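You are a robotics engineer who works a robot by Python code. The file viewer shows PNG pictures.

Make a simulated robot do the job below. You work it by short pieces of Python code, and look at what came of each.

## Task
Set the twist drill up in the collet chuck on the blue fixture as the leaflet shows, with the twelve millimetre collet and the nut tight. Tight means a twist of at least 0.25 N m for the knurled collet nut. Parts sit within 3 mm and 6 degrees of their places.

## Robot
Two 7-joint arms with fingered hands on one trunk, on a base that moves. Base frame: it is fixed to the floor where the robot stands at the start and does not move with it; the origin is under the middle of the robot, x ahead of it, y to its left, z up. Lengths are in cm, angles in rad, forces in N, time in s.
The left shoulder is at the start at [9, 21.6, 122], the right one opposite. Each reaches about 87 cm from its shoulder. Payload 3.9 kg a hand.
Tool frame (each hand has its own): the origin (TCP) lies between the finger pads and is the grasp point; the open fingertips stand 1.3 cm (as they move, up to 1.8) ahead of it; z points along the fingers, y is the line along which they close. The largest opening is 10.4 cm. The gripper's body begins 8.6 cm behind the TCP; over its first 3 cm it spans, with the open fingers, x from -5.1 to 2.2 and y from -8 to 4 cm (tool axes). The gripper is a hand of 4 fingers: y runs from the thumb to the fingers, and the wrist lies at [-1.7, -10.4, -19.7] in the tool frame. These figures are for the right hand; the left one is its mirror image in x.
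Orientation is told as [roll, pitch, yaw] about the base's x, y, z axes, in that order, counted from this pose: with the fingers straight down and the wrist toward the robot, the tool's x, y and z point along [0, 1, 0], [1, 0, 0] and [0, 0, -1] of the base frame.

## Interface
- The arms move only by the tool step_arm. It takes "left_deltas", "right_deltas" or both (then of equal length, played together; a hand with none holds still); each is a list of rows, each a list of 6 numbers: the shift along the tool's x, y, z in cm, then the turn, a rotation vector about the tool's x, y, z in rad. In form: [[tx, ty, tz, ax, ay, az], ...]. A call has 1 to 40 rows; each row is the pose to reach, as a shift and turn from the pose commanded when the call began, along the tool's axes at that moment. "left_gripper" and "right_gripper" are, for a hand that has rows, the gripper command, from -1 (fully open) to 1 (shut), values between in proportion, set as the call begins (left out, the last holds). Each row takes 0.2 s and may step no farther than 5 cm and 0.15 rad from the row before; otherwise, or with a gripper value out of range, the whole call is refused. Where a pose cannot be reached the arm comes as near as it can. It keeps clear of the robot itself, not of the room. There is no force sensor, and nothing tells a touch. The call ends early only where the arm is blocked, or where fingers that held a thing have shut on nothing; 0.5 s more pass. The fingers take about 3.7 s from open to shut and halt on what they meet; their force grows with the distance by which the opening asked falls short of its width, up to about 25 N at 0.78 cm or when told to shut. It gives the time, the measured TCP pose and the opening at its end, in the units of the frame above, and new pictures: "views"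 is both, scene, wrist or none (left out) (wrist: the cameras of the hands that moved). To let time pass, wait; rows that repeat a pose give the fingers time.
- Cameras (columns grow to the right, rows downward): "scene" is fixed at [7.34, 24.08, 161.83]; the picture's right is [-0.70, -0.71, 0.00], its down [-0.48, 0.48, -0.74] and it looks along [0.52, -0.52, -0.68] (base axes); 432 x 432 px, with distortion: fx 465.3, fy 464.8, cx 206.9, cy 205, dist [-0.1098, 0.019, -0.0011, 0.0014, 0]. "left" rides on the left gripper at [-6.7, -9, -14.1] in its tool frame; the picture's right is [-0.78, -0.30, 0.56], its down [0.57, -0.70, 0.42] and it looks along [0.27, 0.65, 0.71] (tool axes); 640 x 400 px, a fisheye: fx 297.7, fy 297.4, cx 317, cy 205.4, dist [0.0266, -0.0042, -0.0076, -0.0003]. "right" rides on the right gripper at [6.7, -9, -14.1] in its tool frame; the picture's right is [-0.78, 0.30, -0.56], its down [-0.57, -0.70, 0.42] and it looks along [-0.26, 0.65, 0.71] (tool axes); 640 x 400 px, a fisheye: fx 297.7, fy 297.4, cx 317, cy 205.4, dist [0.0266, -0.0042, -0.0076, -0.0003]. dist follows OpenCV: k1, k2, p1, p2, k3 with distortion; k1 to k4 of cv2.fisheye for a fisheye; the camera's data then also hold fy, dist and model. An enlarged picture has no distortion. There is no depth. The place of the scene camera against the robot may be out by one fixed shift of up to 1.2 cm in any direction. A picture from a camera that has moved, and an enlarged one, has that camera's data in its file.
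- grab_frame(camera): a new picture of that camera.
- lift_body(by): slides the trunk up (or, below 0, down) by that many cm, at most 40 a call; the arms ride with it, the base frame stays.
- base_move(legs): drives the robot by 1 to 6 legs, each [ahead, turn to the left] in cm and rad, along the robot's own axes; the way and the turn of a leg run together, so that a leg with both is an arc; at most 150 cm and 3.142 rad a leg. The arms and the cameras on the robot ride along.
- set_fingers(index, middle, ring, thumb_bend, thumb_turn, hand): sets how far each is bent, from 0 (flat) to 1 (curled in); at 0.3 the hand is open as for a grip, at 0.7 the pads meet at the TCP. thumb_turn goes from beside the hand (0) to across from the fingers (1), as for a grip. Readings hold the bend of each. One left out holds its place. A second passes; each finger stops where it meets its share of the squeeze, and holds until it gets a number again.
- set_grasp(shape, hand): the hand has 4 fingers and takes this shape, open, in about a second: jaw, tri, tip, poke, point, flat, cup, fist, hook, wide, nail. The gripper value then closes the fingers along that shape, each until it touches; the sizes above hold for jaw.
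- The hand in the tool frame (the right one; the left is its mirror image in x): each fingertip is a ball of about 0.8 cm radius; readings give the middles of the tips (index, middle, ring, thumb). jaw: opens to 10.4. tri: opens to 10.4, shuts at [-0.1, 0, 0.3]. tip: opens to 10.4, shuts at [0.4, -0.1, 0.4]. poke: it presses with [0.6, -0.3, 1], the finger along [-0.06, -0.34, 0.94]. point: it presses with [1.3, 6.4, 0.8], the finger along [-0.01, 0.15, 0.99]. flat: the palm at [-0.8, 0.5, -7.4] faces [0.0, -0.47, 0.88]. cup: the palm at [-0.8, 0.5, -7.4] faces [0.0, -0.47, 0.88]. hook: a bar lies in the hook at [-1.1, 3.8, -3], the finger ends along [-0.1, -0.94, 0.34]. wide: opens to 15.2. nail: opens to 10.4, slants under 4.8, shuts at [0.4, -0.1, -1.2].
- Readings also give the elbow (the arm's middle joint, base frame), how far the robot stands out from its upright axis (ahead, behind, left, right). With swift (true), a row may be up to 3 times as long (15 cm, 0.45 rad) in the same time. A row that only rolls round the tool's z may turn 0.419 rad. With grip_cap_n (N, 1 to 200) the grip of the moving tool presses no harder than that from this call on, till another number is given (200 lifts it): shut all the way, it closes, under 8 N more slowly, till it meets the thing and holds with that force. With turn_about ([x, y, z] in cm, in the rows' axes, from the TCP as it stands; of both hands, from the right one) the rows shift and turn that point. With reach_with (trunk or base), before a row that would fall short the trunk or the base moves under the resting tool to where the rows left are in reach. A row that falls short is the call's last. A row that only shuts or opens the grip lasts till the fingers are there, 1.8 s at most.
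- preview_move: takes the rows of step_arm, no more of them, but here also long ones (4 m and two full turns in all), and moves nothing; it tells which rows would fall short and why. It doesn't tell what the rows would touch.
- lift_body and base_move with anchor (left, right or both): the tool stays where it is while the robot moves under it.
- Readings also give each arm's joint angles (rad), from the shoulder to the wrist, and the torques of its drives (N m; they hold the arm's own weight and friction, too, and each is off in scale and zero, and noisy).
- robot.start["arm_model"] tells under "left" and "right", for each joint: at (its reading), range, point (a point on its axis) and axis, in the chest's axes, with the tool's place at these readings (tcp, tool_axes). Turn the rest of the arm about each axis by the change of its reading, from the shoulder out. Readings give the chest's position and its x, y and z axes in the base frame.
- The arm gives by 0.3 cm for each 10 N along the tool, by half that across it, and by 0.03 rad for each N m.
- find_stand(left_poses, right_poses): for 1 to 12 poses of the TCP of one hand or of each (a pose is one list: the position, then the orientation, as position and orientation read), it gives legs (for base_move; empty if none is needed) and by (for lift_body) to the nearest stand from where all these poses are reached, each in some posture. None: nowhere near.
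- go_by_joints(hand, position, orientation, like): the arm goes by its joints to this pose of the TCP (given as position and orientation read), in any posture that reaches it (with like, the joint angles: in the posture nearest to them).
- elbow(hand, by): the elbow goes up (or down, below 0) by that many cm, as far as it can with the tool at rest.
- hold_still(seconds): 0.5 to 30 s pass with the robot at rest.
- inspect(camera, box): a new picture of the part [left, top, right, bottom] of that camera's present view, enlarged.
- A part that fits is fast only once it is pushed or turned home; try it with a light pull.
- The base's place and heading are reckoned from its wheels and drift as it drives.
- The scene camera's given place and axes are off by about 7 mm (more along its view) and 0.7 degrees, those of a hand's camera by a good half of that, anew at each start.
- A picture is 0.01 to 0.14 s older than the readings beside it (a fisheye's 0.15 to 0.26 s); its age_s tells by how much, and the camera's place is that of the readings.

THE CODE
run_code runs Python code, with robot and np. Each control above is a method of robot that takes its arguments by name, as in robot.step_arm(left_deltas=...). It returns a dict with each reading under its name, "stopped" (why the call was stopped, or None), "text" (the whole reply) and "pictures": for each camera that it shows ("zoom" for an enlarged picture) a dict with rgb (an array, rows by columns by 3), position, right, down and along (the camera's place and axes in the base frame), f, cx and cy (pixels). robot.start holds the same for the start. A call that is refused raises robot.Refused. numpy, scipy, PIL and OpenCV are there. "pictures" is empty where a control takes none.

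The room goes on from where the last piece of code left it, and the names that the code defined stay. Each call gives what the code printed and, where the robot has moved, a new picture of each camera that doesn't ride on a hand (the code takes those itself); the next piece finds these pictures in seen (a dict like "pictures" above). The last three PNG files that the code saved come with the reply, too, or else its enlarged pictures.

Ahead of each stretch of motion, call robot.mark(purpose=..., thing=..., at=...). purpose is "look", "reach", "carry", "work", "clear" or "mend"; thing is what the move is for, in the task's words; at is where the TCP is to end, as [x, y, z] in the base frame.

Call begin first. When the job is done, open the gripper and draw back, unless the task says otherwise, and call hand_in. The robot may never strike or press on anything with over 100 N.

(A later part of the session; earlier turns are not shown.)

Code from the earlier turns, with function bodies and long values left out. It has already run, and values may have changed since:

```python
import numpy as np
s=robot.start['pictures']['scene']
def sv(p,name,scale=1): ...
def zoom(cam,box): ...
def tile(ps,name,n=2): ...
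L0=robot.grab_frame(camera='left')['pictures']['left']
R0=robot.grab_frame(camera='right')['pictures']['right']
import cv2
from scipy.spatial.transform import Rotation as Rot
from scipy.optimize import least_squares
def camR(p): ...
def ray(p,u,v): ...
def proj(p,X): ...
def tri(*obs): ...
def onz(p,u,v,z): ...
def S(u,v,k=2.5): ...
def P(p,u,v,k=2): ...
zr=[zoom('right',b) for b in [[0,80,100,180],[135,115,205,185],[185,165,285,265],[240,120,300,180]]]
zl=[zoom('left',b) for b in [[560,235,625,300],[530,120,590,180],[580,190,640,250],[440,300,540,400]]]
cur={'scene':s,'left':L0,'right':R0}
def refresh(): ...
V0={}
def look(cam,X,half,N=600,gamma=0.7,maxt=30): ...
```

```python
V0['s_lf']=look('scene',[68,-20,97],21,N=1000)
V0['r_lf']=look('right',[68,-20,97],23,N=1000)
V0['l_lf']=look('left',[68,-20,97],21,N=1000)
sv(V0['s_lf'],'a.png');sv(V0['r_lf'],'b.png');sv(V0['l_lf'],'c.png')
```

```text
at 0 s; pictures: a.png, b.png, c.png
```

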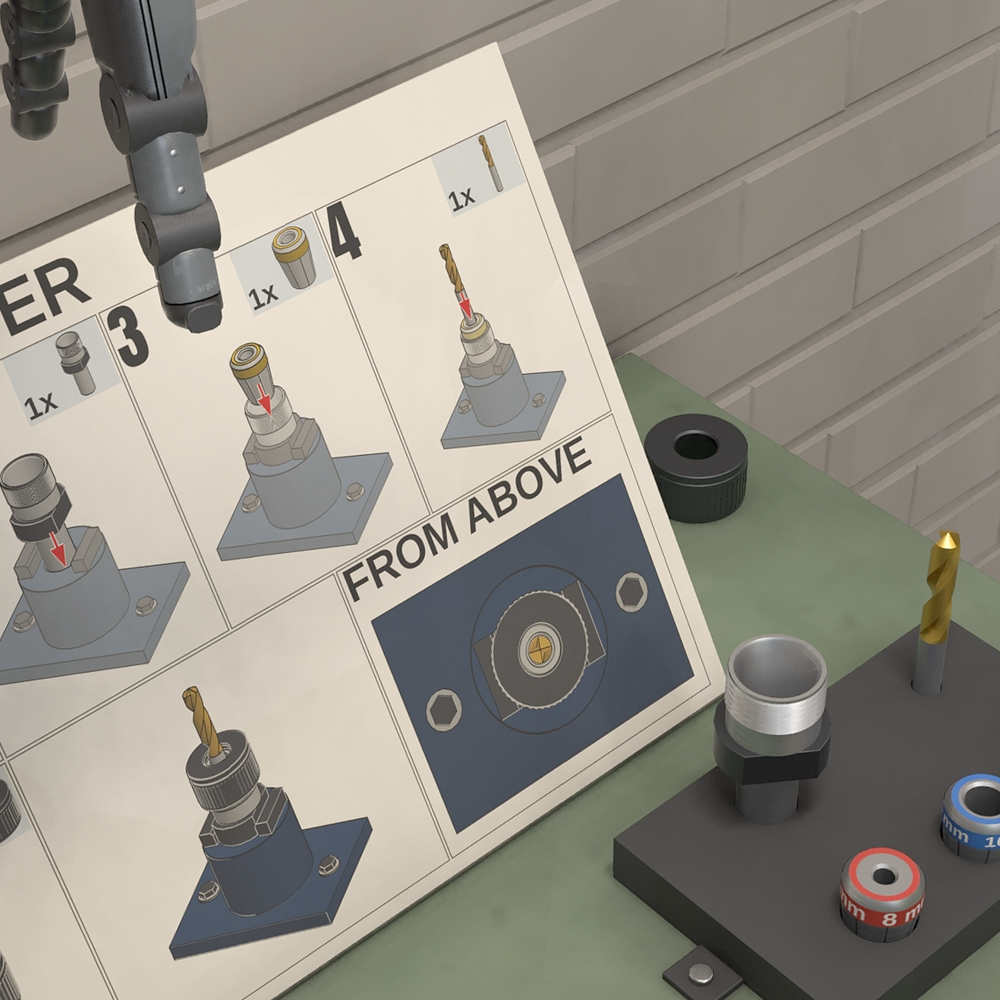

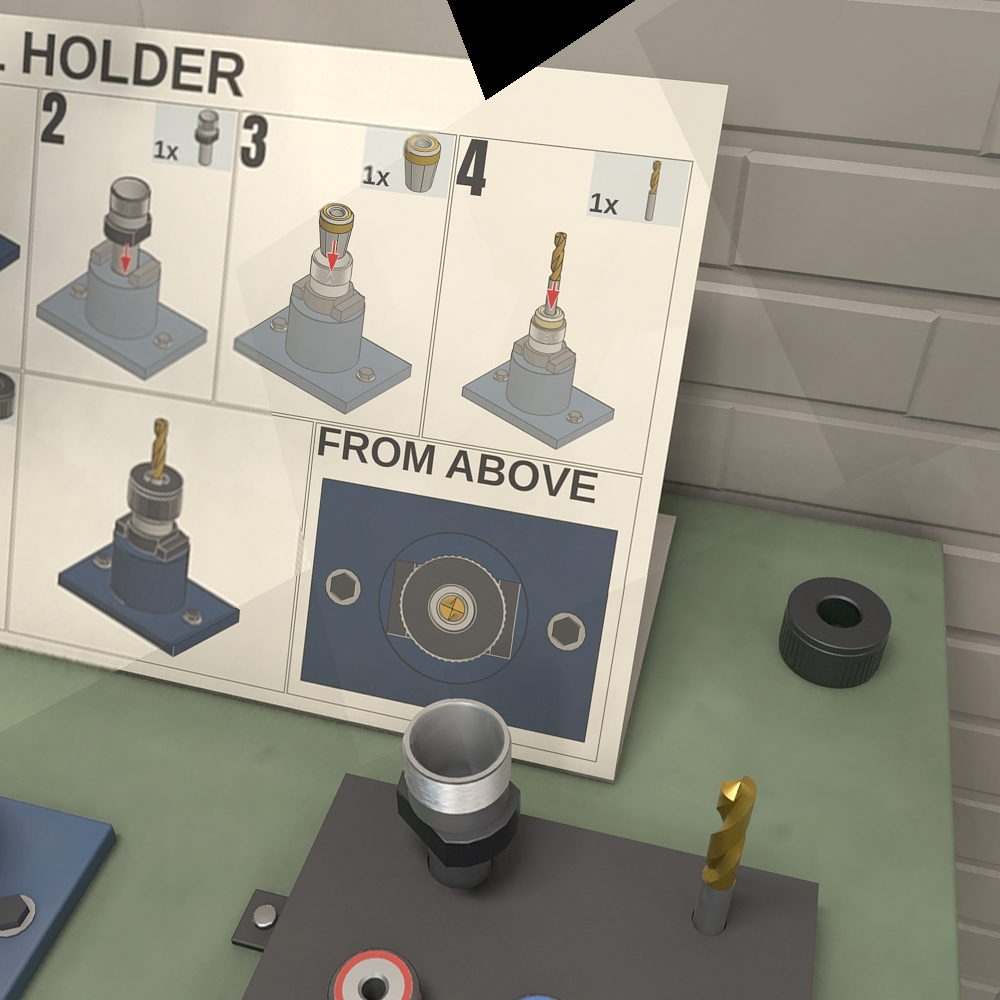

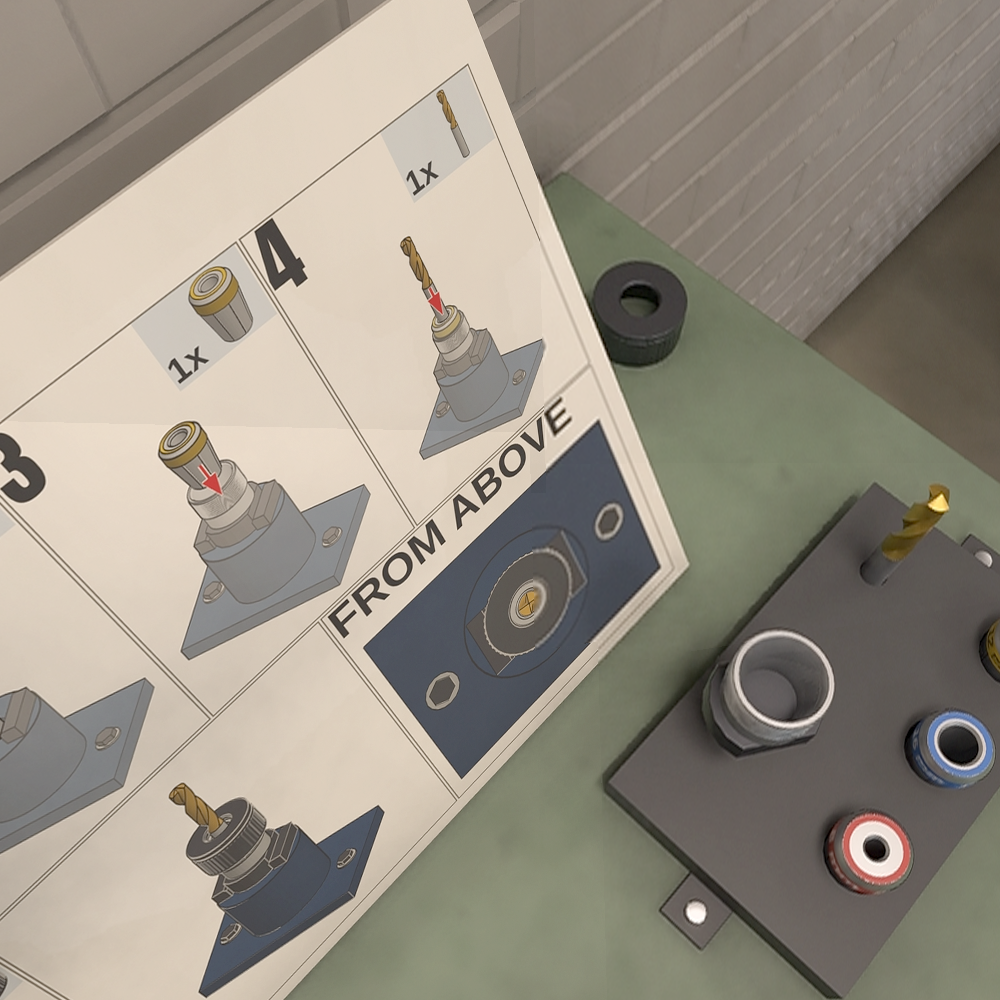

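```python
OBS=[]
def add(v,pose,sig=1.2,**pts):
    for k,(u,w) in pts.items(): OBS.append(dict(n=k,v=v,uv=np.array([u,w],float),sig=sig,pose=pose))
add(V0['s_tray'],'s0',T1=(435,798),T2=(88,618),T4=(793,384),red=(453,597),blue=(569,475),yel=(672,355),chuck=(269,350),drill=(464,128),nut=(107,66),b1=(234,771))
add(V0['r_tray'],'r0',T1=(28,602),T2=(130,251),T3=(745,323),T4=(723,695),red=(207,505),blue=(416,535),yel=(634,559),chuck=(273,191),drill=(641,208),b1=(55,437))
add(V0['l_tray'],'l0',sig=2,T1=(751,720),T2=(315,773),T3=(257,164),red=(637,540),blue=(606,352),chuck=(378,470),drill=(338,110),b1=(539,801))
add(V0['s_fix'],'s0',kRf=(513,223),kRn=(621,326),kLf=(296,368),kLn=(404,477),hole=(460,377),bL=(273,632))
add(V0['r_fix'],'r0',kRf=(617,346),kRn=(464,410),kLf=(465,170),kLn=(318,226),hole=(463,322),bR=(591,642))
add(V0['l_fix'],'l0',sig=1.6,kRf=(419,588),kRn=(302,452),kLf=(648,392),kLn=(527,259),hole=(473,432),bR=(286,635),bL=(652,323))
add(V0['s_lf'],'s0',aTL=(372,621),aTR=(620,473),aBR=(694,676),aBL=(457,834),fTR=(507,121),nut=(696,444),T2=(613,838),drill=(947,531))
add(V0['r_lf'],'r0',aTL=(323,478),aTR=(618,530),aBR=(584,742),aBL=(301,680),fTR=(692,161),nut=(839,611),T2=(346,773),T3=(818,883))
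add(V0['l_lf'],'l0',aTL=(362,647),aTR=(599,420),aBR=(660,567),aBL=(461,779),fTR=(468,65),nut=(640,298),T3=(875,483),T2=(609,781))
CAL={c:np.zeros(6) for c in cur};PC={}
def cor(v,cal=None,pc=None):
    c=(cal or CAL)[v['cam']];R0=v['R0']
    dR=Rot.from_rotvec(R0@c[3:]).as_matrix();w=dict(v);w['position']=v['position']+R0@c[:3]
    if pc is not None:
        dR=Rot.from_rotvec(pc[3:]).as_matrix()@dR;w['position']=w['position']+pc[:3]
    for k in('right','down','along'):w[k]=dR@v[k]
    return w
LEVEL=[['T1','T2','T3','T4'],['kRf','kRn','kLf','kLn'],['red','blue','yel'],['bL','bR']]
PT={}
def BA(pp=0.04,pr=0.0012,verbose=True):
    names=sorted({o['n'] for o in OBS if len({q['pose'] for q in OBS if q['n']==o['n']})>1})
    obs=[o for o in OBS if o['n'] in names];poses=sorted({o['pose'] for o in obs});cams=list(CAL)
    X0=[PT[n] if n in PT else tri(*[(o['v'],*o['uv']) for o in obs if o['n']==n])[0] for n in names]
    x0=np.r_[np.ravel([CAL[c] for c in cams]),np.zeros(6*len(poses)),np.ravel(X0)]
    def un(x):
        return {c:x[6*i:6*i+6] for i,c in enumerate(cams)},{p:x[18+6*i:24+6*i] for i,p in enumerate(poses)},dict(zip(names,x[18+6*len(poses):].reshape(-1,3)))
    def res(x):
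        cal,pc,X=un(x);r=[];ch={}
        for o in obs:
            k=id(o['v'])
            if k not in ch: w=cor(o['v'],cal,pc[o['pose']]);ch[k]=(w['position'],camR(w),w['f'],w['cx'],w['cy'])
            p,R,f,cx,cy=ch[k];c=(X[o['n']]-p)@R
            r+=[(c[0]/c[2]*f+cx-o['uv'][0])/o['sig'],(c[1]/c[2]*f+cy-o['uv'][1])/o['sig']]
        for c in cams:
            k=1 if c=='scene' else .55
            r+=list(cal[c][:3]/(.7 if c=='scene' else .25))+list(cal[c][3:]/(k*.008))
        for p in poses:r+=list(pc[p][:3]/pp)+list(pc[p][3:]/pr)
        for g in LEVEL:
            z=np.array([X[n][2] for n in g if n in X]);r+=list((z-z.mean())/.015)
        return np.array(r)
    so=least_squares(res,x0,loss='soft_l1',f_scale=2,x_scale='jac');cal,pc,X=un(so.x)
    CAL.update(cal);PC.update(pc);PT.update(X)
    sd=np.sqrt(np.diag(np.linalg.inv(so.jac.T@so.jac)));sc,_,sX=un(sd)
    r=res(so.x)[:2*len(obs)].reshape(-1,2);print('rms',r.std().round(2),[(o['n'],o['pose'],e.round(1)) for o,e in zip(obs,r) if np.abs(e).max()>2.2])
    for c in cams:print(c,cal[c][:3].round(2),np.degrees(cal[c][3:]).round(2),'sd',sc[c][:3].round(2))
    if verbose:
        for p in poses:print(p,pc[p][:3].round(2),np.degrees(pc[p][3:]).round(2))
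        for n in names:print(n,X[n].round(2),sX[n].round(2))
np.set_printoptions(suppress=True,linewidth=150)
BA()
```

```text
rms 0.44 []
scene [ 0.09  0.02 -0.84] [ 0.65 -0.31  0.66] sd [0.3  0.32 0.55]
left [ 0.16  0.   -0.06] [0.03 0.17 0.21] sd [0.22 0.19 0.2 ]
right [-0.04 -0.15  0.09] [ 0.37  0.14 -0.2 ] sd [0.2  0.24 0.19]
l0 [-0. -0. -0.] [ 0.    0.01 -0.02]
r0 [ 0.  0. -0.] [-0.01 -0.02  0.02]
s0 [-0.  0.  0.] [ 0.   -0.02 -0.  ]
T1 [ 44.29 -18.25  89.74] [0.22 0.21 0.46]
T2 [ 56.8  -17.    89.73] [0.27 0.22 0.46]
T3 [ 58.73 -37.09  89.74] [0.29 0.28 0.46]
T4 [ 46.2  -38.29  89.74] [0.24 0.28 0.46]
aBL [ 61.27 -12.28  89.11] [0.3  0.23 0.47]
aBR [ 62.62 -26.09  89.09] [0.31 0.24 0.48]
aTL [ 66.23 -11.82  97.68] [0.32 0.23 0.4 ]
aTR [ 67.52 -25.6   97.74] [0.33 0.23 0.4 ]
b1 [ 50.42 -16.36  88.01] [0.24 0.21 0.47]
bL [45.46  3.68 89.13] [0.24 0.28 0.46]
bR [46.5  -7.2  89.13] [0.23 0.23 0.46]
blue [ 47.97 -28.95  91.98] [0.23 0.23 0.44]
chuck [ 54.69 -23.31  97.37] [0.25 0.21 0.39]
drill [ 55.56 -33.26  98.68] [0.26 0.25 0.38]
fTR [ 75.43 -25.48 111.45] [0.37 0.24 0.3 ]
hole [45.98 -1.76 93.98] [0.23 0.25 0.42]
kLf [47.52  1.41 95.08] [0.23 0.27 0.41]
kLn [43.91  1.07 95.09] [0.22 0.27 0.41]
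kRf [48.08 -4.6  95.07] [0.23 0.24 0.41]
kRn [44.51 -4.92 95.08] [0.22 0.23 0.41]
nut [ 74.08 -35.71  90.2 ] [0.4  0.3  0.48]
red [ 47.5  -22.97  91.98] [0.23 0.21 0.44]
yel [ 48.69 -35.04  91.98] [0.24 0.26 0.44]
at 0 s; pictures: none, as the robot has not moved
```

```python
for c,n in zip(['scene','right','left'],'abc'):
    V0[c[0]+'_ch']=look(c,[54.7,-23.3,93],5.5,N=800,gamma=.5);sv(V0[c[0]+'_ch'],n+'.png')
```

```text
at 0 s; pictures: a.png, b.png, c.png
```

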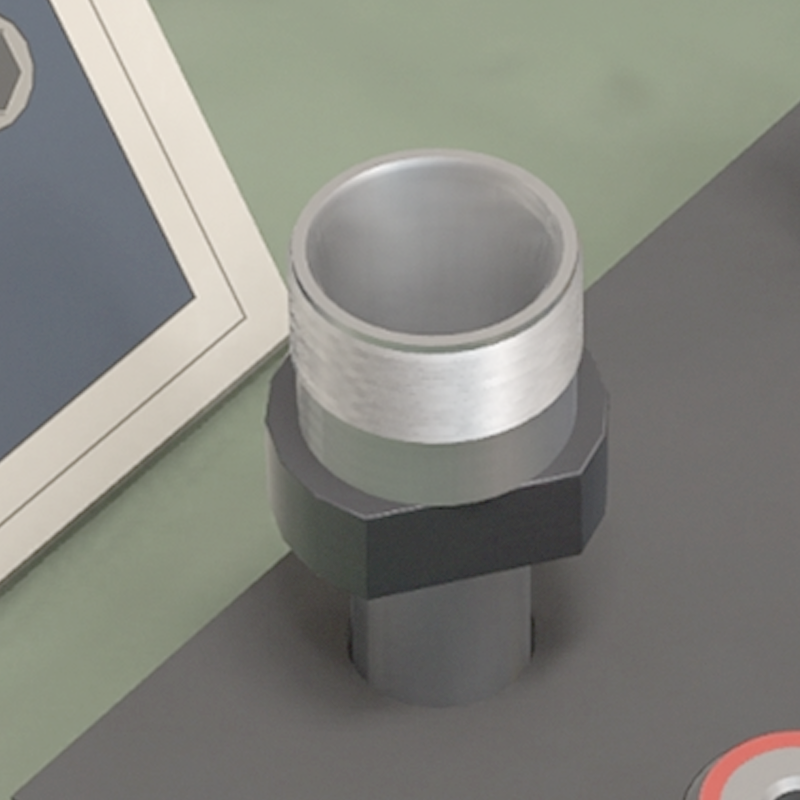

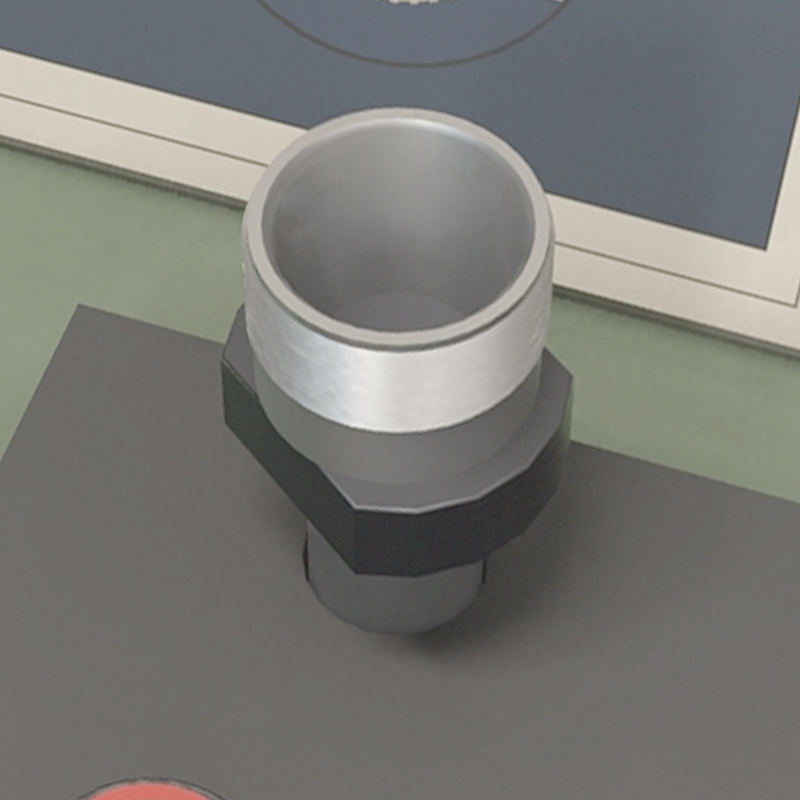

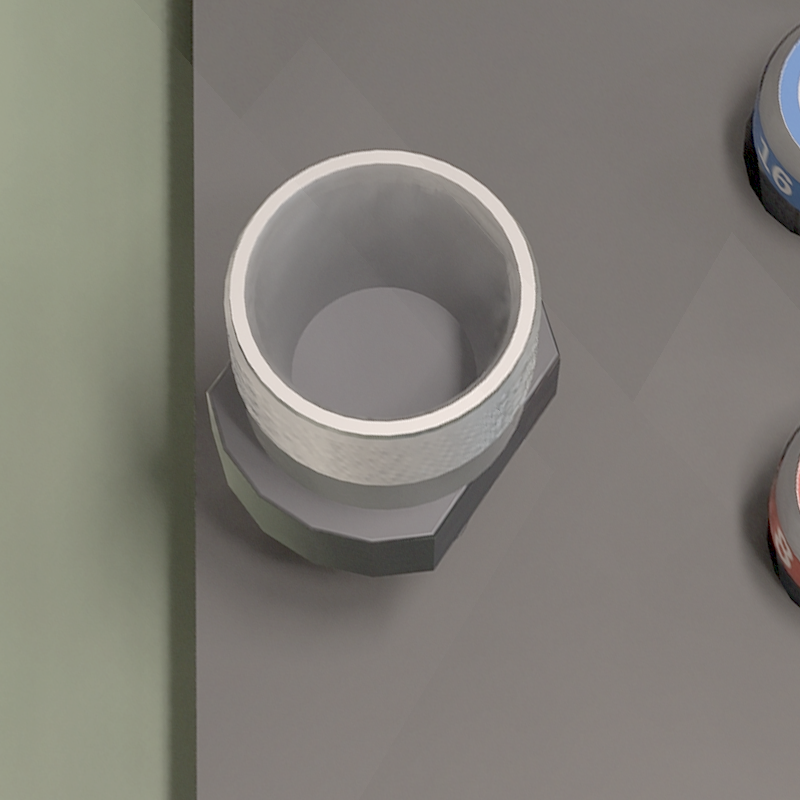

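```python
for k,X,h,n in [('dr',[55.7,-33.5,93],5.5,'a'),('ye',[48.4,-35,90.2],3.2,'b'),('nu',[74.3,-36,87.7],4.5,'c')]:
    vs=[]
    for c in ['scene','right']+(['left'] if k!='ye' else []):
        V0[c[0]+'_'+k]=look(c,X,h,N=500,gamma=.5);vs.append(V0[c[0]+'_'+k])
    tile(vs,n+'.png',3)
```

```text
at 0 s; pictures: a.png, b.png, c.png
```

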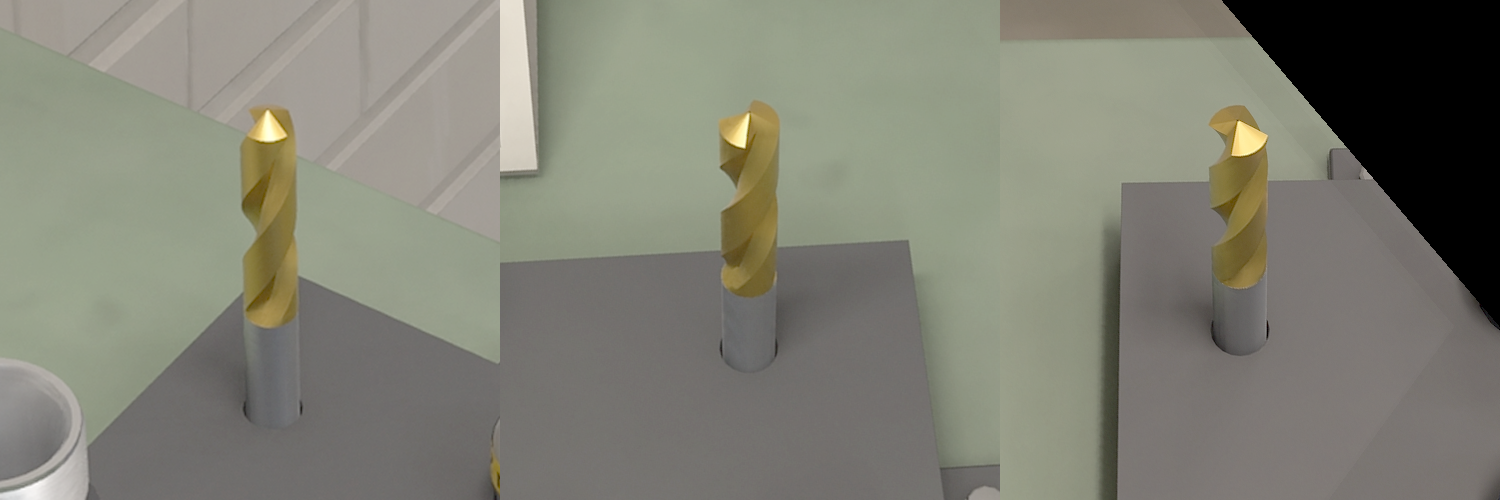

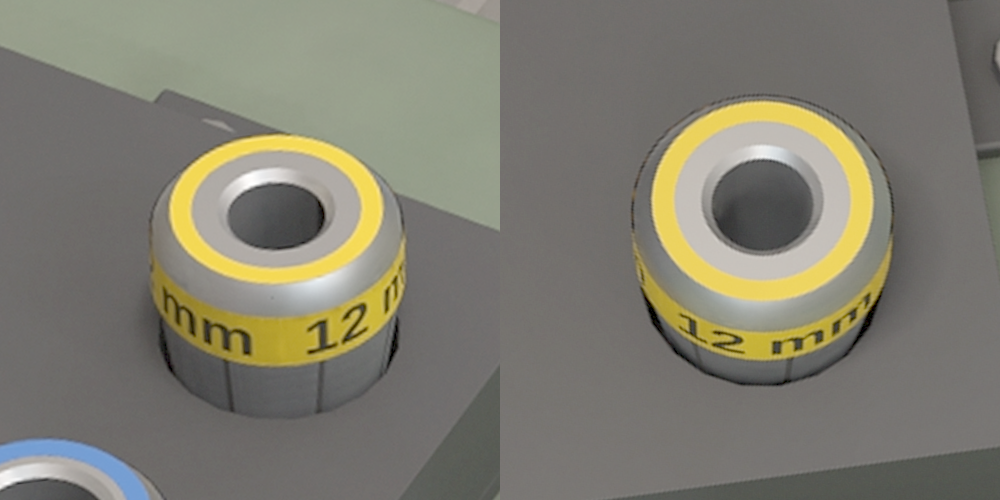

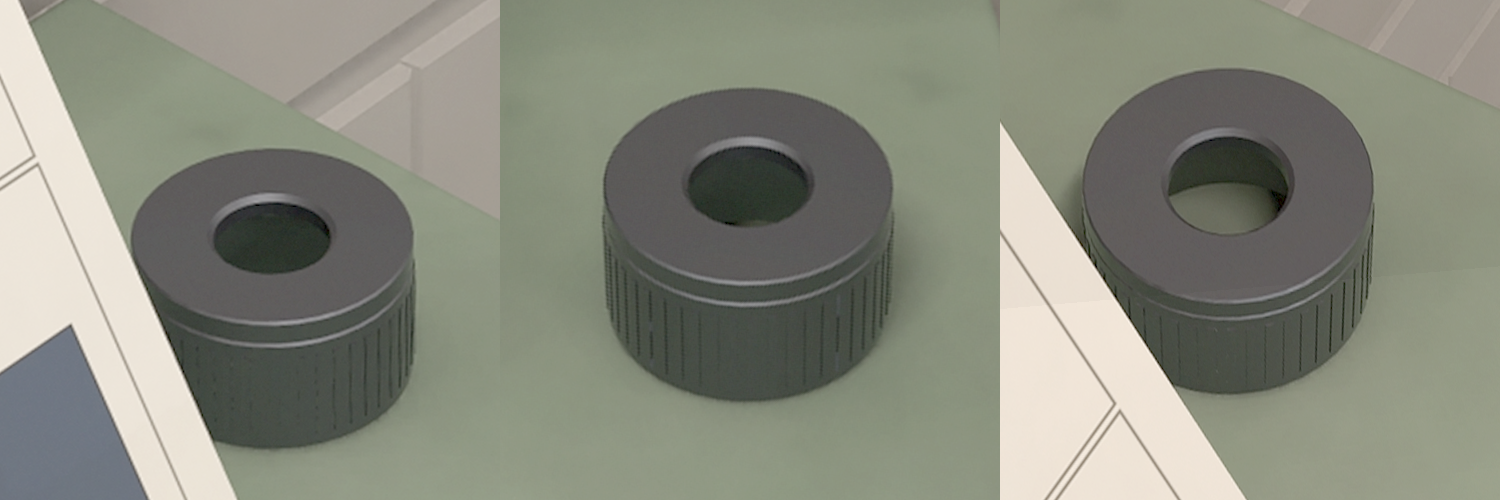

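```python
add(V0['s_ch'],'s0',sig=2,chuck=(436,246),f1=(367,518),f2=(583,474),f1b=(368,599),f2b=(582,553),f3=(610,403),cs=(441,640))
add(V0['r_ch'],'r0',sig=2,chuck=(399,224),f1=(222,363),f2=(355,509),f1b=(225,424),f2b=(356,572),f4=(573,376),cs=(396,559))
add(V0['l_ch'],'l0',sig=2,chuck=(383,293),f1=(434,535),f2=(559,355),f1b=(434,570),f2b=(557,393),f5=(208,393))
add(V0['s_dr'],'s0',sig=1.5,drill=(268,110),ds=(273,408));add(V0['r_dr'],'r0',sig=1.5,drill=(250,112),ds=(249,347));add(V0['l_dr'],'l0',sig=1.5,drill=(238,120),ds=(240,329))
add(V0['s_ye'],'s0',sig=2,yel=(276,208));add(V0['r_ye'],'r0',sig=2,yel=(262.5,201))
add(V0['s_nu'],'s0',sig=1.5,nut=(272.5,235));add(V0['r_nu'],'r0',sig=1.5,nut=(248,183));add(V0['l_nu'],'l0',sig=1.5,nut=(228,182))
BA()
def ang(a,b):d=PT[b]-PT[a];return np.degrees(np.arctan2(d[1],d[0]))
print('flat',ang('f2','f1'),ang('f2b','f1b'),'keys',ang('kRn','kRf'),ang('kLn','kLf'),ang('bR','bL')-90,ang('T4','T1')-90)
def Z(v,u,w,z):return onz(cor(v),u,w,z)
def dia(v,a,b,z):return np.linalg.norm(Z(v,*a,z)-Z(v,*b,z)).round(2)
zf=PT['f1'][2];f4=Z(V0['r_ch'],573,376,zf);f5=Z(V0['l_ch'],208,393,zf);print(f4,f5,np.linalg.norm(f4-PT['f2']),np.linalg.norm(f5-PT['f1']))
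zc=PT['chuck'][2]
print('chuck OD',dia(V0['r_ch'],(243,235),(555,235),zc-.15),'ID',dia(V0['r_ch'],(262,224),(535,224),zc),'shank',dia(V0['s_ch'],(351,630),(530,630),90))
zh=PT['hole'][2]
print('hole',dia(V0['s_fix'],(392,377),(527,377),zh),dia(V0['s_fix'],(399,380),(520,380),zh))
a=Z(V0['s_fix'],582,379,zh);b=Z(V0['s_fix'],446,475,zh);print('keys inner',a,b,np.linalg.norm(a-b))
print('collet',dia(V0['r_ye'],(132,220),(394,220),91.4),dia(V0['r_ye'],(152,201),(373,201),92),'bore',dia(V0['r_ye'],(212,205),(313,205),91.8),dia(V0['r_ye'],(200,200),(325,200),92))
print('nut',dia(V0['r_nu'],(103,185),(393,185),90.2),dia(V0['r_nu'],(188,186),(308,186),90.1))
def zfront(v,u,w,c,r):
    o,d=ray(cor(v),u,w);q=o[:2]-np.array(c)[:2];a=d[:2]@d[:2];b=q@d[:2];t=(-b-np.sqrt(b*b-a*(q@q-r*r)))/a;return (o+t*d)[2].round(2)
print('nut bottom',zfront(V0['r_nu'],249,401,PT['nut'],2.5),'collet band',zfront(V0['s_ye'],277,317,PT['yel'],1.65),zfront(V0['s_ye'],277,366,PT['yel'],1.65),'thread end',zfront(V0['s_ch'],437,443,PT['chuck'],2),'flute end',zfront(V0['s_dr'],271,327,PT['ds'],.6))
print('table',tri((cor(V0['s_tray']),437,850),(cor(V0['r_tray']),47,632)))
for n,o in dict(tr=[(V0['s_lf'],497,42),(V0['r_lf'],728,85)],br=[(V0['r_lf'],614,780),(V0['l_lf'],690,566)],tc=[(V0['r_lf'],943,543),(V0['l_lf'],563,173),(V0['s_lf'],631,353)]).items():
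    print(n,tri(*[(cor(v),u,w) for v,u,w in o]))
print('leaflet back foot',Z(V0['r_lf'],676,516,87.5))
```

```text
rms 0.49 [('drill', 'r0', array([ 2.5, -0.7]))]
scene [ 0.11 -0.03 -0.85] [ 0.62 -0.33  0.66] sd [0.28 0.29 0.54]
left [ 0.15 -0.02 -0.07] [0.02 0.15 0.21] sd [0.22 0.19 0.2 ]
right [-0.07 -0.14  0.09] [ 0.39  0.15 -0.17] sd [0.19 0.24 0.19]
l0 [-0. -0. -0.] [ 0.    0.01 -0.02]
r0 [ 0.  0. -0.] [-0.01 -0.02  0.02]
s0 [-0.  0.  0.] [ 0.   -0.02 -0.  ]
T1 [ 44.29 -18.23  89.74] [0.22 0.21 0.45]
T2 [ 56.81 -16.98  89.73] [0.27 0.21 0.45]
T3 [ 58.74 -37.07  89.74] [0.29 0.28 0.45]
T4 [ 46.21 -38.27  89.74] [0.24 0.28 0.45]
aBL [ 61.28 -12.27  89.11] [0.3  0.23 0.47]
aBR [ 62.63 -26.07  89.09] [0.31 0.24 0.47]
aTL [ 66.24 -11.81  97.68] [0.32 0.23 0.4 ]
aTR [ 67.53 -25.59  97.73] [0.33 0.23 0.4 ]
b1 [ 50.42 -16.34  88.01] [0.24 0.21 0.47]
bL [45.47  3.7  89.13] [0.23 0.28 0.46]
bR [46.51 -7.19 89.13] [0.23 0.23 0.46]
blue [ 47.98 -28.93  91.99] [0.23 0.23 0.43]
chuck [ 54.67 -23.28  97.42] [0.25 0.21 0.39]
cs [ 54.64 -23.27  89.68] [0.26 0.22 0.45]
drill [ 55.61 -33.31  98.61] [0.25 0.25 0.38]
ds [ 55.6  -33.34  89.77] [0.27 0.26 0.46]
f1 [ 53.82 -21.09  94.37] [0.25 0.21 0.41]
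f1b [ 53.81 -21.05  92.85] [0.25 0.21 0.42]
f2 [ 52.33 -23.71  94.41] [0.24 0.21 0.41]
f2b [ 52.31 -23.7   92.89] [0.24 0.21 0.42]
fTR [ 75.44 -25.47 111.45] [0.37 0.23 0.3 ]
hole [45.99 -1.75 93.98] [0.22 0.25 0.41]
kLf [47.53  1.42 95.08] [0.23 0.27 0.41]
kLn [43.92  1.09 95.09] [0.22 0.26 0.41]
kRf [48.08 -4.59 95.08] [0.23 0.24 0.41]
kRn [44.51 -4.91 95.08] [0.22 0.23 0.4 ]
nut [ 74.08 -35.69  90.18] [0.39 0.29 0.47]
red [ 47.51 -22.95  91.99] [0.23 0.21 0.43]
yel [ 48.68 -35.03  91.99] [0.24 0.26 0.43]
flat 60.395085145228265 60.4745856880544 keys 5.10592754458951 5.381361550550577 5.469850887012356 5.456076527897551
[ 55.48040687 -25.46680981  94.36726786] [ 56.98179191 -22.83654295  94.36726786] 3.606844960286743 3.6127222455170167
chuck OD 3.95 ID 3.45 shank 2.53
hole 2.92 2.62
keys inner [44.41495379 -3.8714038  93.98376774] [44.04472869 -0.06080988 93.98376774] 3.8285366219743944
collet 3.27 2.73 bore 1.25 1.54
nut 5.04 2.09
nut bottom 87.27 collet band 91.66 90.79 thread end 95.67 flute end 92.79
table (array([ 44.25, -18.24,  87.4 ]), [0.0, 0.0])
tr (array([ 77.12, -26.26, 114.09]), [0.0, 0.0])
br (array([ 61.98, -27.73,  87.85]), [0.02, 0.02])
tc (array([ 85.24, -40.63,  86.9 ]), [0.05, 0.08, 0.06])
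leaflet back foot [ 81.41767398 -25.82790062  87.5       ]
at 0 s; pictures: none, as the robot has not moved
```

```python
RB=np.array([[0,1,0],[1,0,0],[0,0,-1.]]).T
def Ry(yaw,pitch=0,roll=0):return Rot.from_euler('xyz',np.radians([roll,pitch,yaw])).as_matrix()@RB
def Rm(r,h='right'):return Rot.from_euler('xyz',r[h+'_orientation']).as_matrix()@RB
CMD={'p':np.array(robot.start['right_position'],float),'R':Ry(0)}
def rel(p,R):return list(map(float,np.r_[CMD['R'].T@(np.array(p)-CMD['p']),Rot.from_matrix(CMD['R'].T@R).as_rotvec()]))
def plan(wps,v=3.0,w=0.12,blend=2,hold=0):
    # wps: (p,R[,v]) ; returns poses, corners rounded, eased at both ends
    P=[CMD['p']];Rs=[CMD['R']];T=[0.]
    for q in wps:
        p=np.array(q[0],float);R=q[1];vv=q[2] if len(q)>2 else v
        a=Rot.from_matrix(Rs[-1].T@R).magnitude()
        T.append(T[-1]+max(np.linalg.norm(p-P[-1])/vv,a/w,1e-3));P.append(p);Rs.append(R)
    from scipy.spatial.transform import Slerp
    sl=Slerp(T,Rot.from_matrix(np.array(Rs)));P=np.array(P)
    tot=T[-1]+blend;n=int(np.ceil(tot));out=[]
    for k in range(1,n+1):
        ts=np.clip(k*tot/n-np.linspace(0,blend,15),0,T[-1])
        out.append((np.array([np.interp(ts,T,P[:,i]).mean() for i in range(3)]),sl(ts).mean().as_matrix()))
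    out[-1]=(P[-1],Rs[-1])
    return out+[out[-1]]*hold
LOG=[]
def rep(r):
    global last;last=r;LOG.append((dict(CMD),{k:v for k,v in r.items() if k!='pictures'}))
    e=np.array(r['right_position'])-CMD['p'];a=np.degrees(Rot.from_matrix(Rm(r)@CMD['R'].T).as_rotvec())
    print('t',r['time_s'],'stop',r['stopped'],'pos',r['right_position'],'ori',np.degrees(r['right_orientation']).round(1),'err',e.round(2),a.round(2),'w',r['right_width'])
    print('   tips',r['right_fingertips'],'q',r['right_joint angles'],'tau',r['right_joint torques'],'chest',r['chest position'])
def run(ps,width=None,cap=None,quiet=False):
    kw={}
    if width is not None:kw['right_gripper']=float(np.clip(1-2*width/10.4,-1,1))
    if cap is not None:kw['grip_cap_n']=cap
    r=robot.step_arm(right_deltas=[rel(*q) for q in ps],**kw)
    CMD['p'],CMD['R']=ps[-1]
    if r['stopped']:print(r['text'])
    rep(r);return r
def go(wps,width=None,cap=None,**k):return run(plan(wps,**k),width,cap)
def prev(wps):
    r=robot.preview_move(right_deltas=[rel(q[0],q[1]) for q in wps]);print(r['text'][:700]);return r
r=prev([([54.7,-23.3,102],Ry(75)),([54.7,-23.3,96.5],Ry(75)),([54.7,-23.3,106],Ry(75)),([46,-1.75,106],Ry(20)),([46,-1.75,97.5],Ry(20))])
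print(r.keys())
r=prev([([46,-1.75,112],Ry(30)),([46,-1.75,100],Ry(60)),([46,-1.75,100],Ry(90)),([46,-1.75,100],Ry(120)),([46,-1.75,100],Ry(140)),([46,-1.75,100],Ry(160))])
r=prev([([46,-1.75,112],Ry(30)),([46,-1.75,100],Ry(0)),([46,-1.75,100],Ry(-20)),([46,-1.75,100],Ry(-40)),([46,-1.75,100],Ry(-60)),([46,-1.75,100],Ry(-80))])
r=prev([([60,-35,105],Ry(0)),([74.1,-35.7,100],Ry(0)),([74.1,-35.7,89.5],Ry(0)),([74.1,-35.7,89.5],Ry(30))])
```

```text
every row is in reach
right fingertips at the last pose, as now bent (base frame): [[51.2, 1.4, 97.1], [52.1, -0.7, 97.0], [52.8, -3.0, 97.4], [40.4, -3.8, 97.3]]
dict_keys(['stopped', 'text', 'every row is in reach', 'right fingertips at the last pose, as now bent (base frame)', 'pictures'])
right hand would fall short: row 2, 3, 4, 5, 6 (row 2: joint 1, 2 at its end (1 is at the shoulder); short by 1.1 cm and 0.052 rad; the last pose is in reach with the trunk moved by 5.0 cm; with reach_with the robot looks for a place from which the rows are in reach)
right fingertips at the last pose, as now bent (base frame): [[40.1, -0.8, 99.6], [40.8, 1.4, 99.5], [41.7, 3.6, 99.9], [51.7, -3.8, 99.8]]
right hand would fall short: row 2, 3, 4, 5, 6 (row 2: joint 1, 2 at its end (1 is at the shoulder); short by 8.0 cm and 0.349 rad; another posture of the arm reaches the last pose; with reach_with the robot looks for a place from which the rows are in reach)
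right fingertips at the last pose, as now bent (base frame): [[48.3, -7.3, 99.6], [46.0, -7.8, 99.5], [43.7, -8.2, 99.9], [45.0, 4.2, 99.8]]
every row is in reach
right fingertips at the last pose, as now bent (base frame): [[78.7, -31.7, 89.1], [79.9, -33.6, 89.0], [81.0, -35.8, 89.4], [69.0, -38.7, 89.3]]
at 0 s; pictures: scene
```

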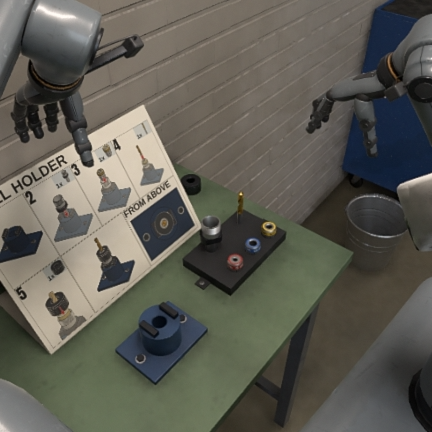

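```python
AM=robot.start['arm_model']['right'];q0=np.array(AM['at']);rng=np.array(AM['range']);AP=np.array(AM['point']);AX=np.array(AM['axis'])
def fk(q):
    R=np.eye(3);t=np.zeros(3);pts=[]
    for i in range(7):
        pts.append(R@AP[i]+t)
        Ri=cv2.Rodrigues(AX[i]*(q[i]-q0[i]))[0];t=R@(AP[i]-Ri@AP[i])+t;R=R@Ri
    return R@np.array(AM['tcp'])+t,R@np.array(AM['tool_axes']).T,np.array(pts)
def ik(p,R,qi,cz=119.56):
    mid=rng.mean(1);hw=np.ptp(rng,axis=1)/2
    def f(q):
        a,b,_=fk(q);return np.r_[a+[0,0,cz]-p,30*cv2.Rodrigues(b@R.T)[0].ravel(),.1*((q-mid)/hw)**5]
    so=least_squares(f,np.clip(qi,rng[:,0]+1e-3,rng[:,1]-1e-3),bounds=(rng[:,0],rng[:,1]),max_nfev=80)
    return so.x,np.linalg.norm(so.fun[:6])
for cz in (119.56,132):
    print(cz)
    qa,_=ik([54.7,-23.3,97],Ry(60),q0,cz);qa,_=ik([46,-1.75,100],Ry(40),qa,cz)
    for ys in ([40,70,100,130,160],[10,-20,-50,-80]):
        q=qa
        for y in ys:
            q,e=ik([46,-1.75,100],Ry(y),q,cz);print(y,q.round(2),round(e,2),(fk(q)[2][3]+[0,0,cz]).round(0))
base=[([54.7,-23.3,102],Ry(75)),([46,-1.75,106],Ry(20))]
r=prev(base+[([46,-1.75,100],Ry(y)) for y in (30,60,90,120,140,160)])
r=prev(base+[([46,-1.75,100],Ry(y)) for y in (0,-20,-40,-60,-80)])
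r=prev(base+[([46,-1.75,112],Ry(y)) for y in (20,40,60,80)])
```

```text
119.56
40 [ 0.72  0.85 -0.79  2.39  0.8  -1.42  0.71] 0.0 [ 27. -40. 107.]
70 [ 0.79  0.93 -0.73  2.29  1.26 -1.23  0.11] 0.0 [ 27. -42. 110.]
100 [ 0.97  0.94 -0.81  2.09  1.73 -1.26 -0.52] 0.0 [ 30. -41. 113.]
130 [ 1.2   0.87 -0.98  1.85  2.05 -1.43 -1.08] 0.0 [ 33. -37. 118.]
160 [ 1.49  0.77 -1.26  1.65  2.28 -1.6  -1.61] 0.0 [ 36. -32. 123.]
10 [ 0.96  0.87 -1.07  2.41  0.65 -1.64  1.39] 0.0 [ 31. -39. 111.]
-20 [ 1.8   0.89 -1.72  2.37  1.1  -1.51  2.26] 0.0 [ 34. -33. 131.]
-50 [ 2.06  0.68 -1.83  2.19  1.55 -1.54  2.7 ] 0.0 [ 34. -25. 137.]
-80 [ 2.31  0.44 -2.01  1.94  2.08 -1.43  2.92] 0.0 [ 31. -17. 141.]
132
40 [ 0.45  0.75 -0.93  2.24  0.47 -1.22  0.59] 0.0 [ 21. -39. 113.]
70 [ 0.64  0.9  -0.96  2.18  1.02 -1.01  0.02] 0.0 [ 25. -42. 118.]
100 [ 0.92  0.93 -1.1   2.    1.61 -1.   -0.66] 0.0 [ 29. -40. 124.]
130 [ 1.15  0.82 -1.24  1.77  1.97 -1.21 -1.25] 0.0 [ 33. -36. 127.]
160 [ 1.34  0.66 -1.4   1.57  2.13 -1.45 -1.73] 0.0 [ 36. -31. 130.]
10 [ 0.4   0.55 -0.98  2.2   0.09 -1.55  1.04] 0.0 [ 20. -34. 109.]
-20 [ 0.27  0.18 -0.91  2.01 -0.32 -1.84  1.23] 0.0 [ 17. -25. 105.]
-50 [ 0.13 -0.26 -0.73  1.72 -0.81 -1.93  1.36] 0.0 [ 13. -13. 105.]
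-80 [ 0.14 -0.4  -0.6   1.54 -0.93 -2.01  1.75] 3.23 [ 13.  -9. 107.]
right hand would fall short: row 8 (row 8: the arm would meet the other arm; short by 0.0 cm and 0.087 rad; the last pose is in reach with the trunk moved by 5.0 cm; with reach_with the robot looks for a place from which the rows are in reach)
right fingertips at the last pose, as now bent (base frame): [[40.1, -0.8, 99.6], [40.8, 1.4, 99.5], [41.7, 3.6, 99.9], [51.7, -3.8, 99.8]]
every row is in reach
right fingertips at the last pose, as now bent (base frame): [[48.3, -7.3, 99.6], [46.0, -7.8, 99.5], [43.7, -8.2, 99.9], [45.0, 4.2, 99.8]]
every row is in reach
right fingertips at the last pose, as now bent (base frame): [[45.9, 4.3, 111.6], [48.2, 4.0, 111.5], [50.5, 3.5, 111.9], [45.0, -7.6, 111.8]]
at 0 s; pictures: scene
```

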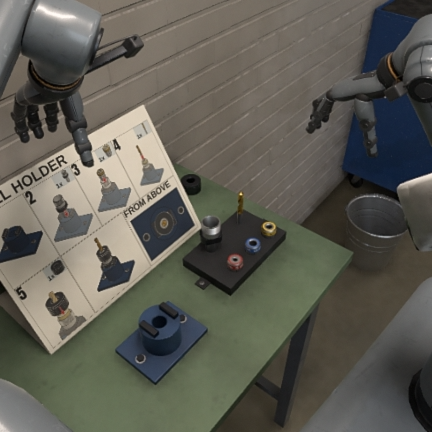

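```python
ps=plan([([54.6,-23.4,102],Ry(85))],v=3.2,w=.13,blend=3)
r=robot.preview_move(right_deltas=[rel(*q) for q in ps]);print(r['text'],len(ps))
if 'every row is in reach' in r['text']:
    robot.mark(purpose='reach',thing='collet chuck body',at=[54.6,-23.3,96.6])
    r=robot.set_grasp(shape='tri',hand='right');print(r['text'])
    r=run(ps,width=6.8);print(r['text'])
    refresh();sv(cur['right'],'a.png',2)
    print({c:cur[c]['position'] for c in cur})
```

```text
every row is in reach
right fingertips at the last pose, as now bent (base frame): [[54.0, -17.4, 101.6], [56.3, -17.5, 101.5], [58.7, -17.8, 101.9], [54.2, -29.4, 101.8]] 15
time_s: 0.9
left_position: [62.59, -0.91, 124.1]
left_orientation: [0.0, 0.0, 0.0]
left_width: 10.36
left_shape: jaw
left_bend: [0.3, 0.3, 0.3, 0.3, 0.98]
left_fingertips: [[-1.28, 5.87, 0.29], [1.13, 5.95, 0.44], [3.49, 5.99, -0.03], [-0.05, -6.09, 0.12]]
left_joint angles: [1.806, 0.726, -1.058, 1.204, -1.866, 1.566, -2.302]
left_joint torques: [15.97, 5.54, 8.13, -1.16, -0.03, -0.72, -0.14]
left_elbow: [35.49, 28.58, 132.45]
right_position: [39.24, -40.75, 116.67]
right_orientation: [-0.001, 0.0, 0.001]
right_width: 10.4
right_shape: tri
right_bend: [0.3, 0.3, 0.93, 0.3, 0.98]
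right_fingertips: [[1.26, 5.92, 0.34], [-1.08, 6.03, 0.42], [-3.02, -0.75, -5.13], [-0.01, -5.96, 0.1]]
right_joint angles: [0.103, 1.0, 0.752, 2.405, 1.3, -2.009, 0.443]
right_joint torques: [6.74, 11.7, 5.13, -1.01, -0.68, 0.72, 0.05]
right_elbow: [11.27, -47.79, 105.91]
trunk travel left (down, up): [-64.8, 29.2]
robot x, y, heading: [-0.75, -0.17, 0.001]
stands out: [70.4, 23.5, 35.8, 55.3]
chest position: [0.01, 0.03, 119.56]
chest axes: [[1.0, 0.0, -0.0001], [0.0, 1.0, 0.0001], [0.0001, -0.0001, 1.0]]
t 4.3 stop None pos [54.68, -23.26, 101.96] ori [ 0.1 -0.2 85.2] err [ 0.08  0.14 -0.04] [0.18 0.1  0.2 ] w 6.72
   tips [[1.07, 4.22, 0.44], [-1.1, 4.2, 0.46], [-3.05, -0.74, -5.38], [-0.04, -4.35, 0.3]] q [0.616, 0.939, -0.192, 1.794, 1.672, -1.662, -0.78] tau [14.65, 9.13, 8.54, 1.98, -0.14, 0.55, 0.02] chest [-0.02, 0.05, 119.58]
time_s: 4.3
left_position: [62.63, -0.92, 124.07]
left_orientation: [0.0, 0.0, 0.0]
left_width: 10.36
left_shape: jaw
left_bend: [0.3, 0.3, 0.3, 0.3, 0.98]
left_fingertips: [[-1.28, 5.87, 0.29], [1.13, 5.95, 0.44], [3.49, 5.99, -0.03], [-0.05, -6.09, 0.12]]
left_joint angles: [1.805, 0.726, -1.058, 1.206, -1.868, 1.566, -2.302]
left_joint torques: [15.43, 4.98, 8.48, -1.59, 0.08, -0.78, -0.16]
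left_elbow: [35.49, 28.58, 132.45]
right_position: [54.68, -23.26, 101.96]
right_orientation: [0.002, -0.003, 1.487]
right_width: 6.72
right_shape: tri
right_bend: [0.43, 0.44, 0.95, 0.45, 0.99]
right_fingertips: [[1.07, 4.22, 0.44], [-1.1, 4.2, 0.46], [-3.05, -0.74, -5.38], [-0.04, -4.35, 0.3]]
right_joint angles: [0.616, 0.939, -0.192, 1.794, 1.672, -1.662, -0.78]
right_joint torques: [14.65, 9.13, 8.54, 1.98, -0.14, 0.55, 0.02]
right_elbow: [24.3, -43.39, 108.12]
right joints allow a turn about the tool's z of: [3.491, -2.443]
trunk travel left (down, up): [-64.8, 29.2]
robot x, y, heading: [-0.75, -0.17, 0.001]
stands out: [70.4, 23.5, 35.8, 51.4]
chest position: [-0.02, 0.05, 119.58]
chest axes: [[1.0, 0.0, -0.0003], [0.0, 1.0, 0.0001], [0.0003, -0.0001, 1.0]]
{'scene': array([  7.34,  24.08, 161.83]), 'left': array([ 53.51,  -7.44, 138.15]), 'right': array([ 47.23, -31.76, 115.95])}
at 4 s; pictures: scene, a.png
```

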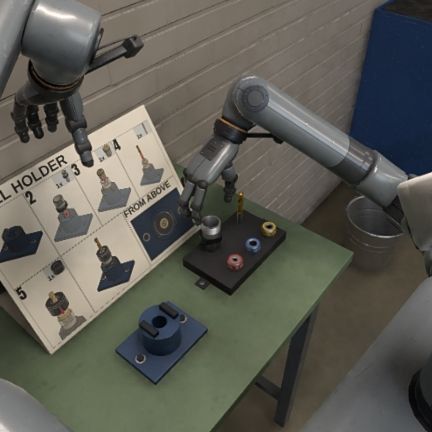

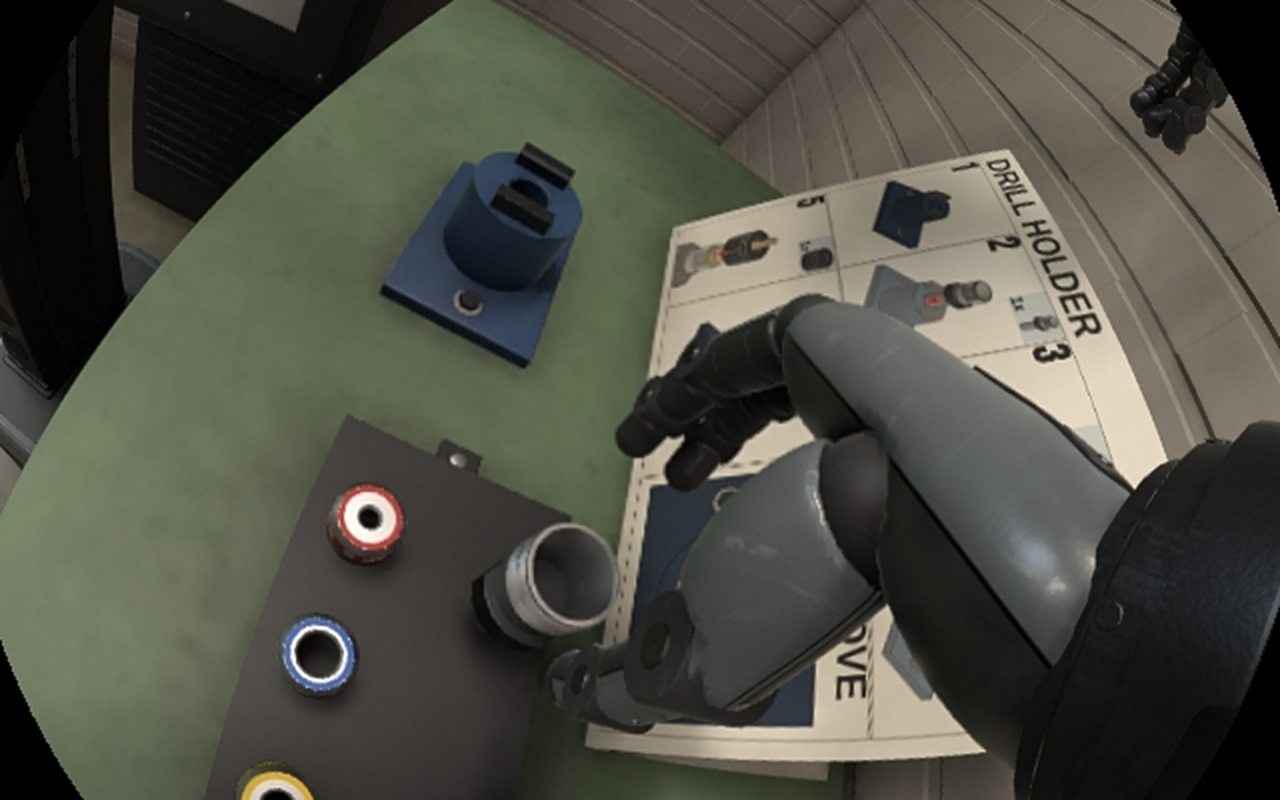

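```python
V1={}
V1['tray']=look('right',[50.5,-24,92],9,N=1000);sv(V1['tray'],'a.png')
V1['fix']=look('right',[46,-2,91],8,N=800);sv(V1['fix'],'b.png')
V1['s']=look('scene',[54.7,-23.3,101],9,N=700);V1['l']=look('left',[54.7,-23.3,101],9,N=700);tile([V1['s'],V1['l']],'c.png')
for k in('tray','fix'):
    w=cor(V1[k]);N=w['rgb'].shape[0]
    print({n:proj(w,X)[0].round(0).tolist() for n,X in PT.items() if (proj(w,X)>0).all() and (proj(w,X)<N).all()})
```

```text
{'T1': [115.0, 412.0], 'T2': [653.0, 158.0], 'b1': [373.0, 273.0], 'blue': [484.0, 826.0], 'chuck': [752.0, 249.0], 'red': [333.0, 522.0], 'cs': [686.0, 444.0], 'ds': [975.0, 907.0], 'f1': [623.0, 251.0], 'f1b': [615.0, 292.0], 'f2': [606.0, 410.0], 'f2b': [599.0, 444.0]}
{'bL': [395.0, 315.0], 'bR': [423.0, 673.0], 'hole': [409.0, 285.0], 'kLf': [493.0, 149.0], 'kLn': [311.0, 153.0], 'kRf': [522.0, 334.0], 'kRn': [317.0, 339.0]}
at 4 s; pictures: a.png, b.png, c.png
```

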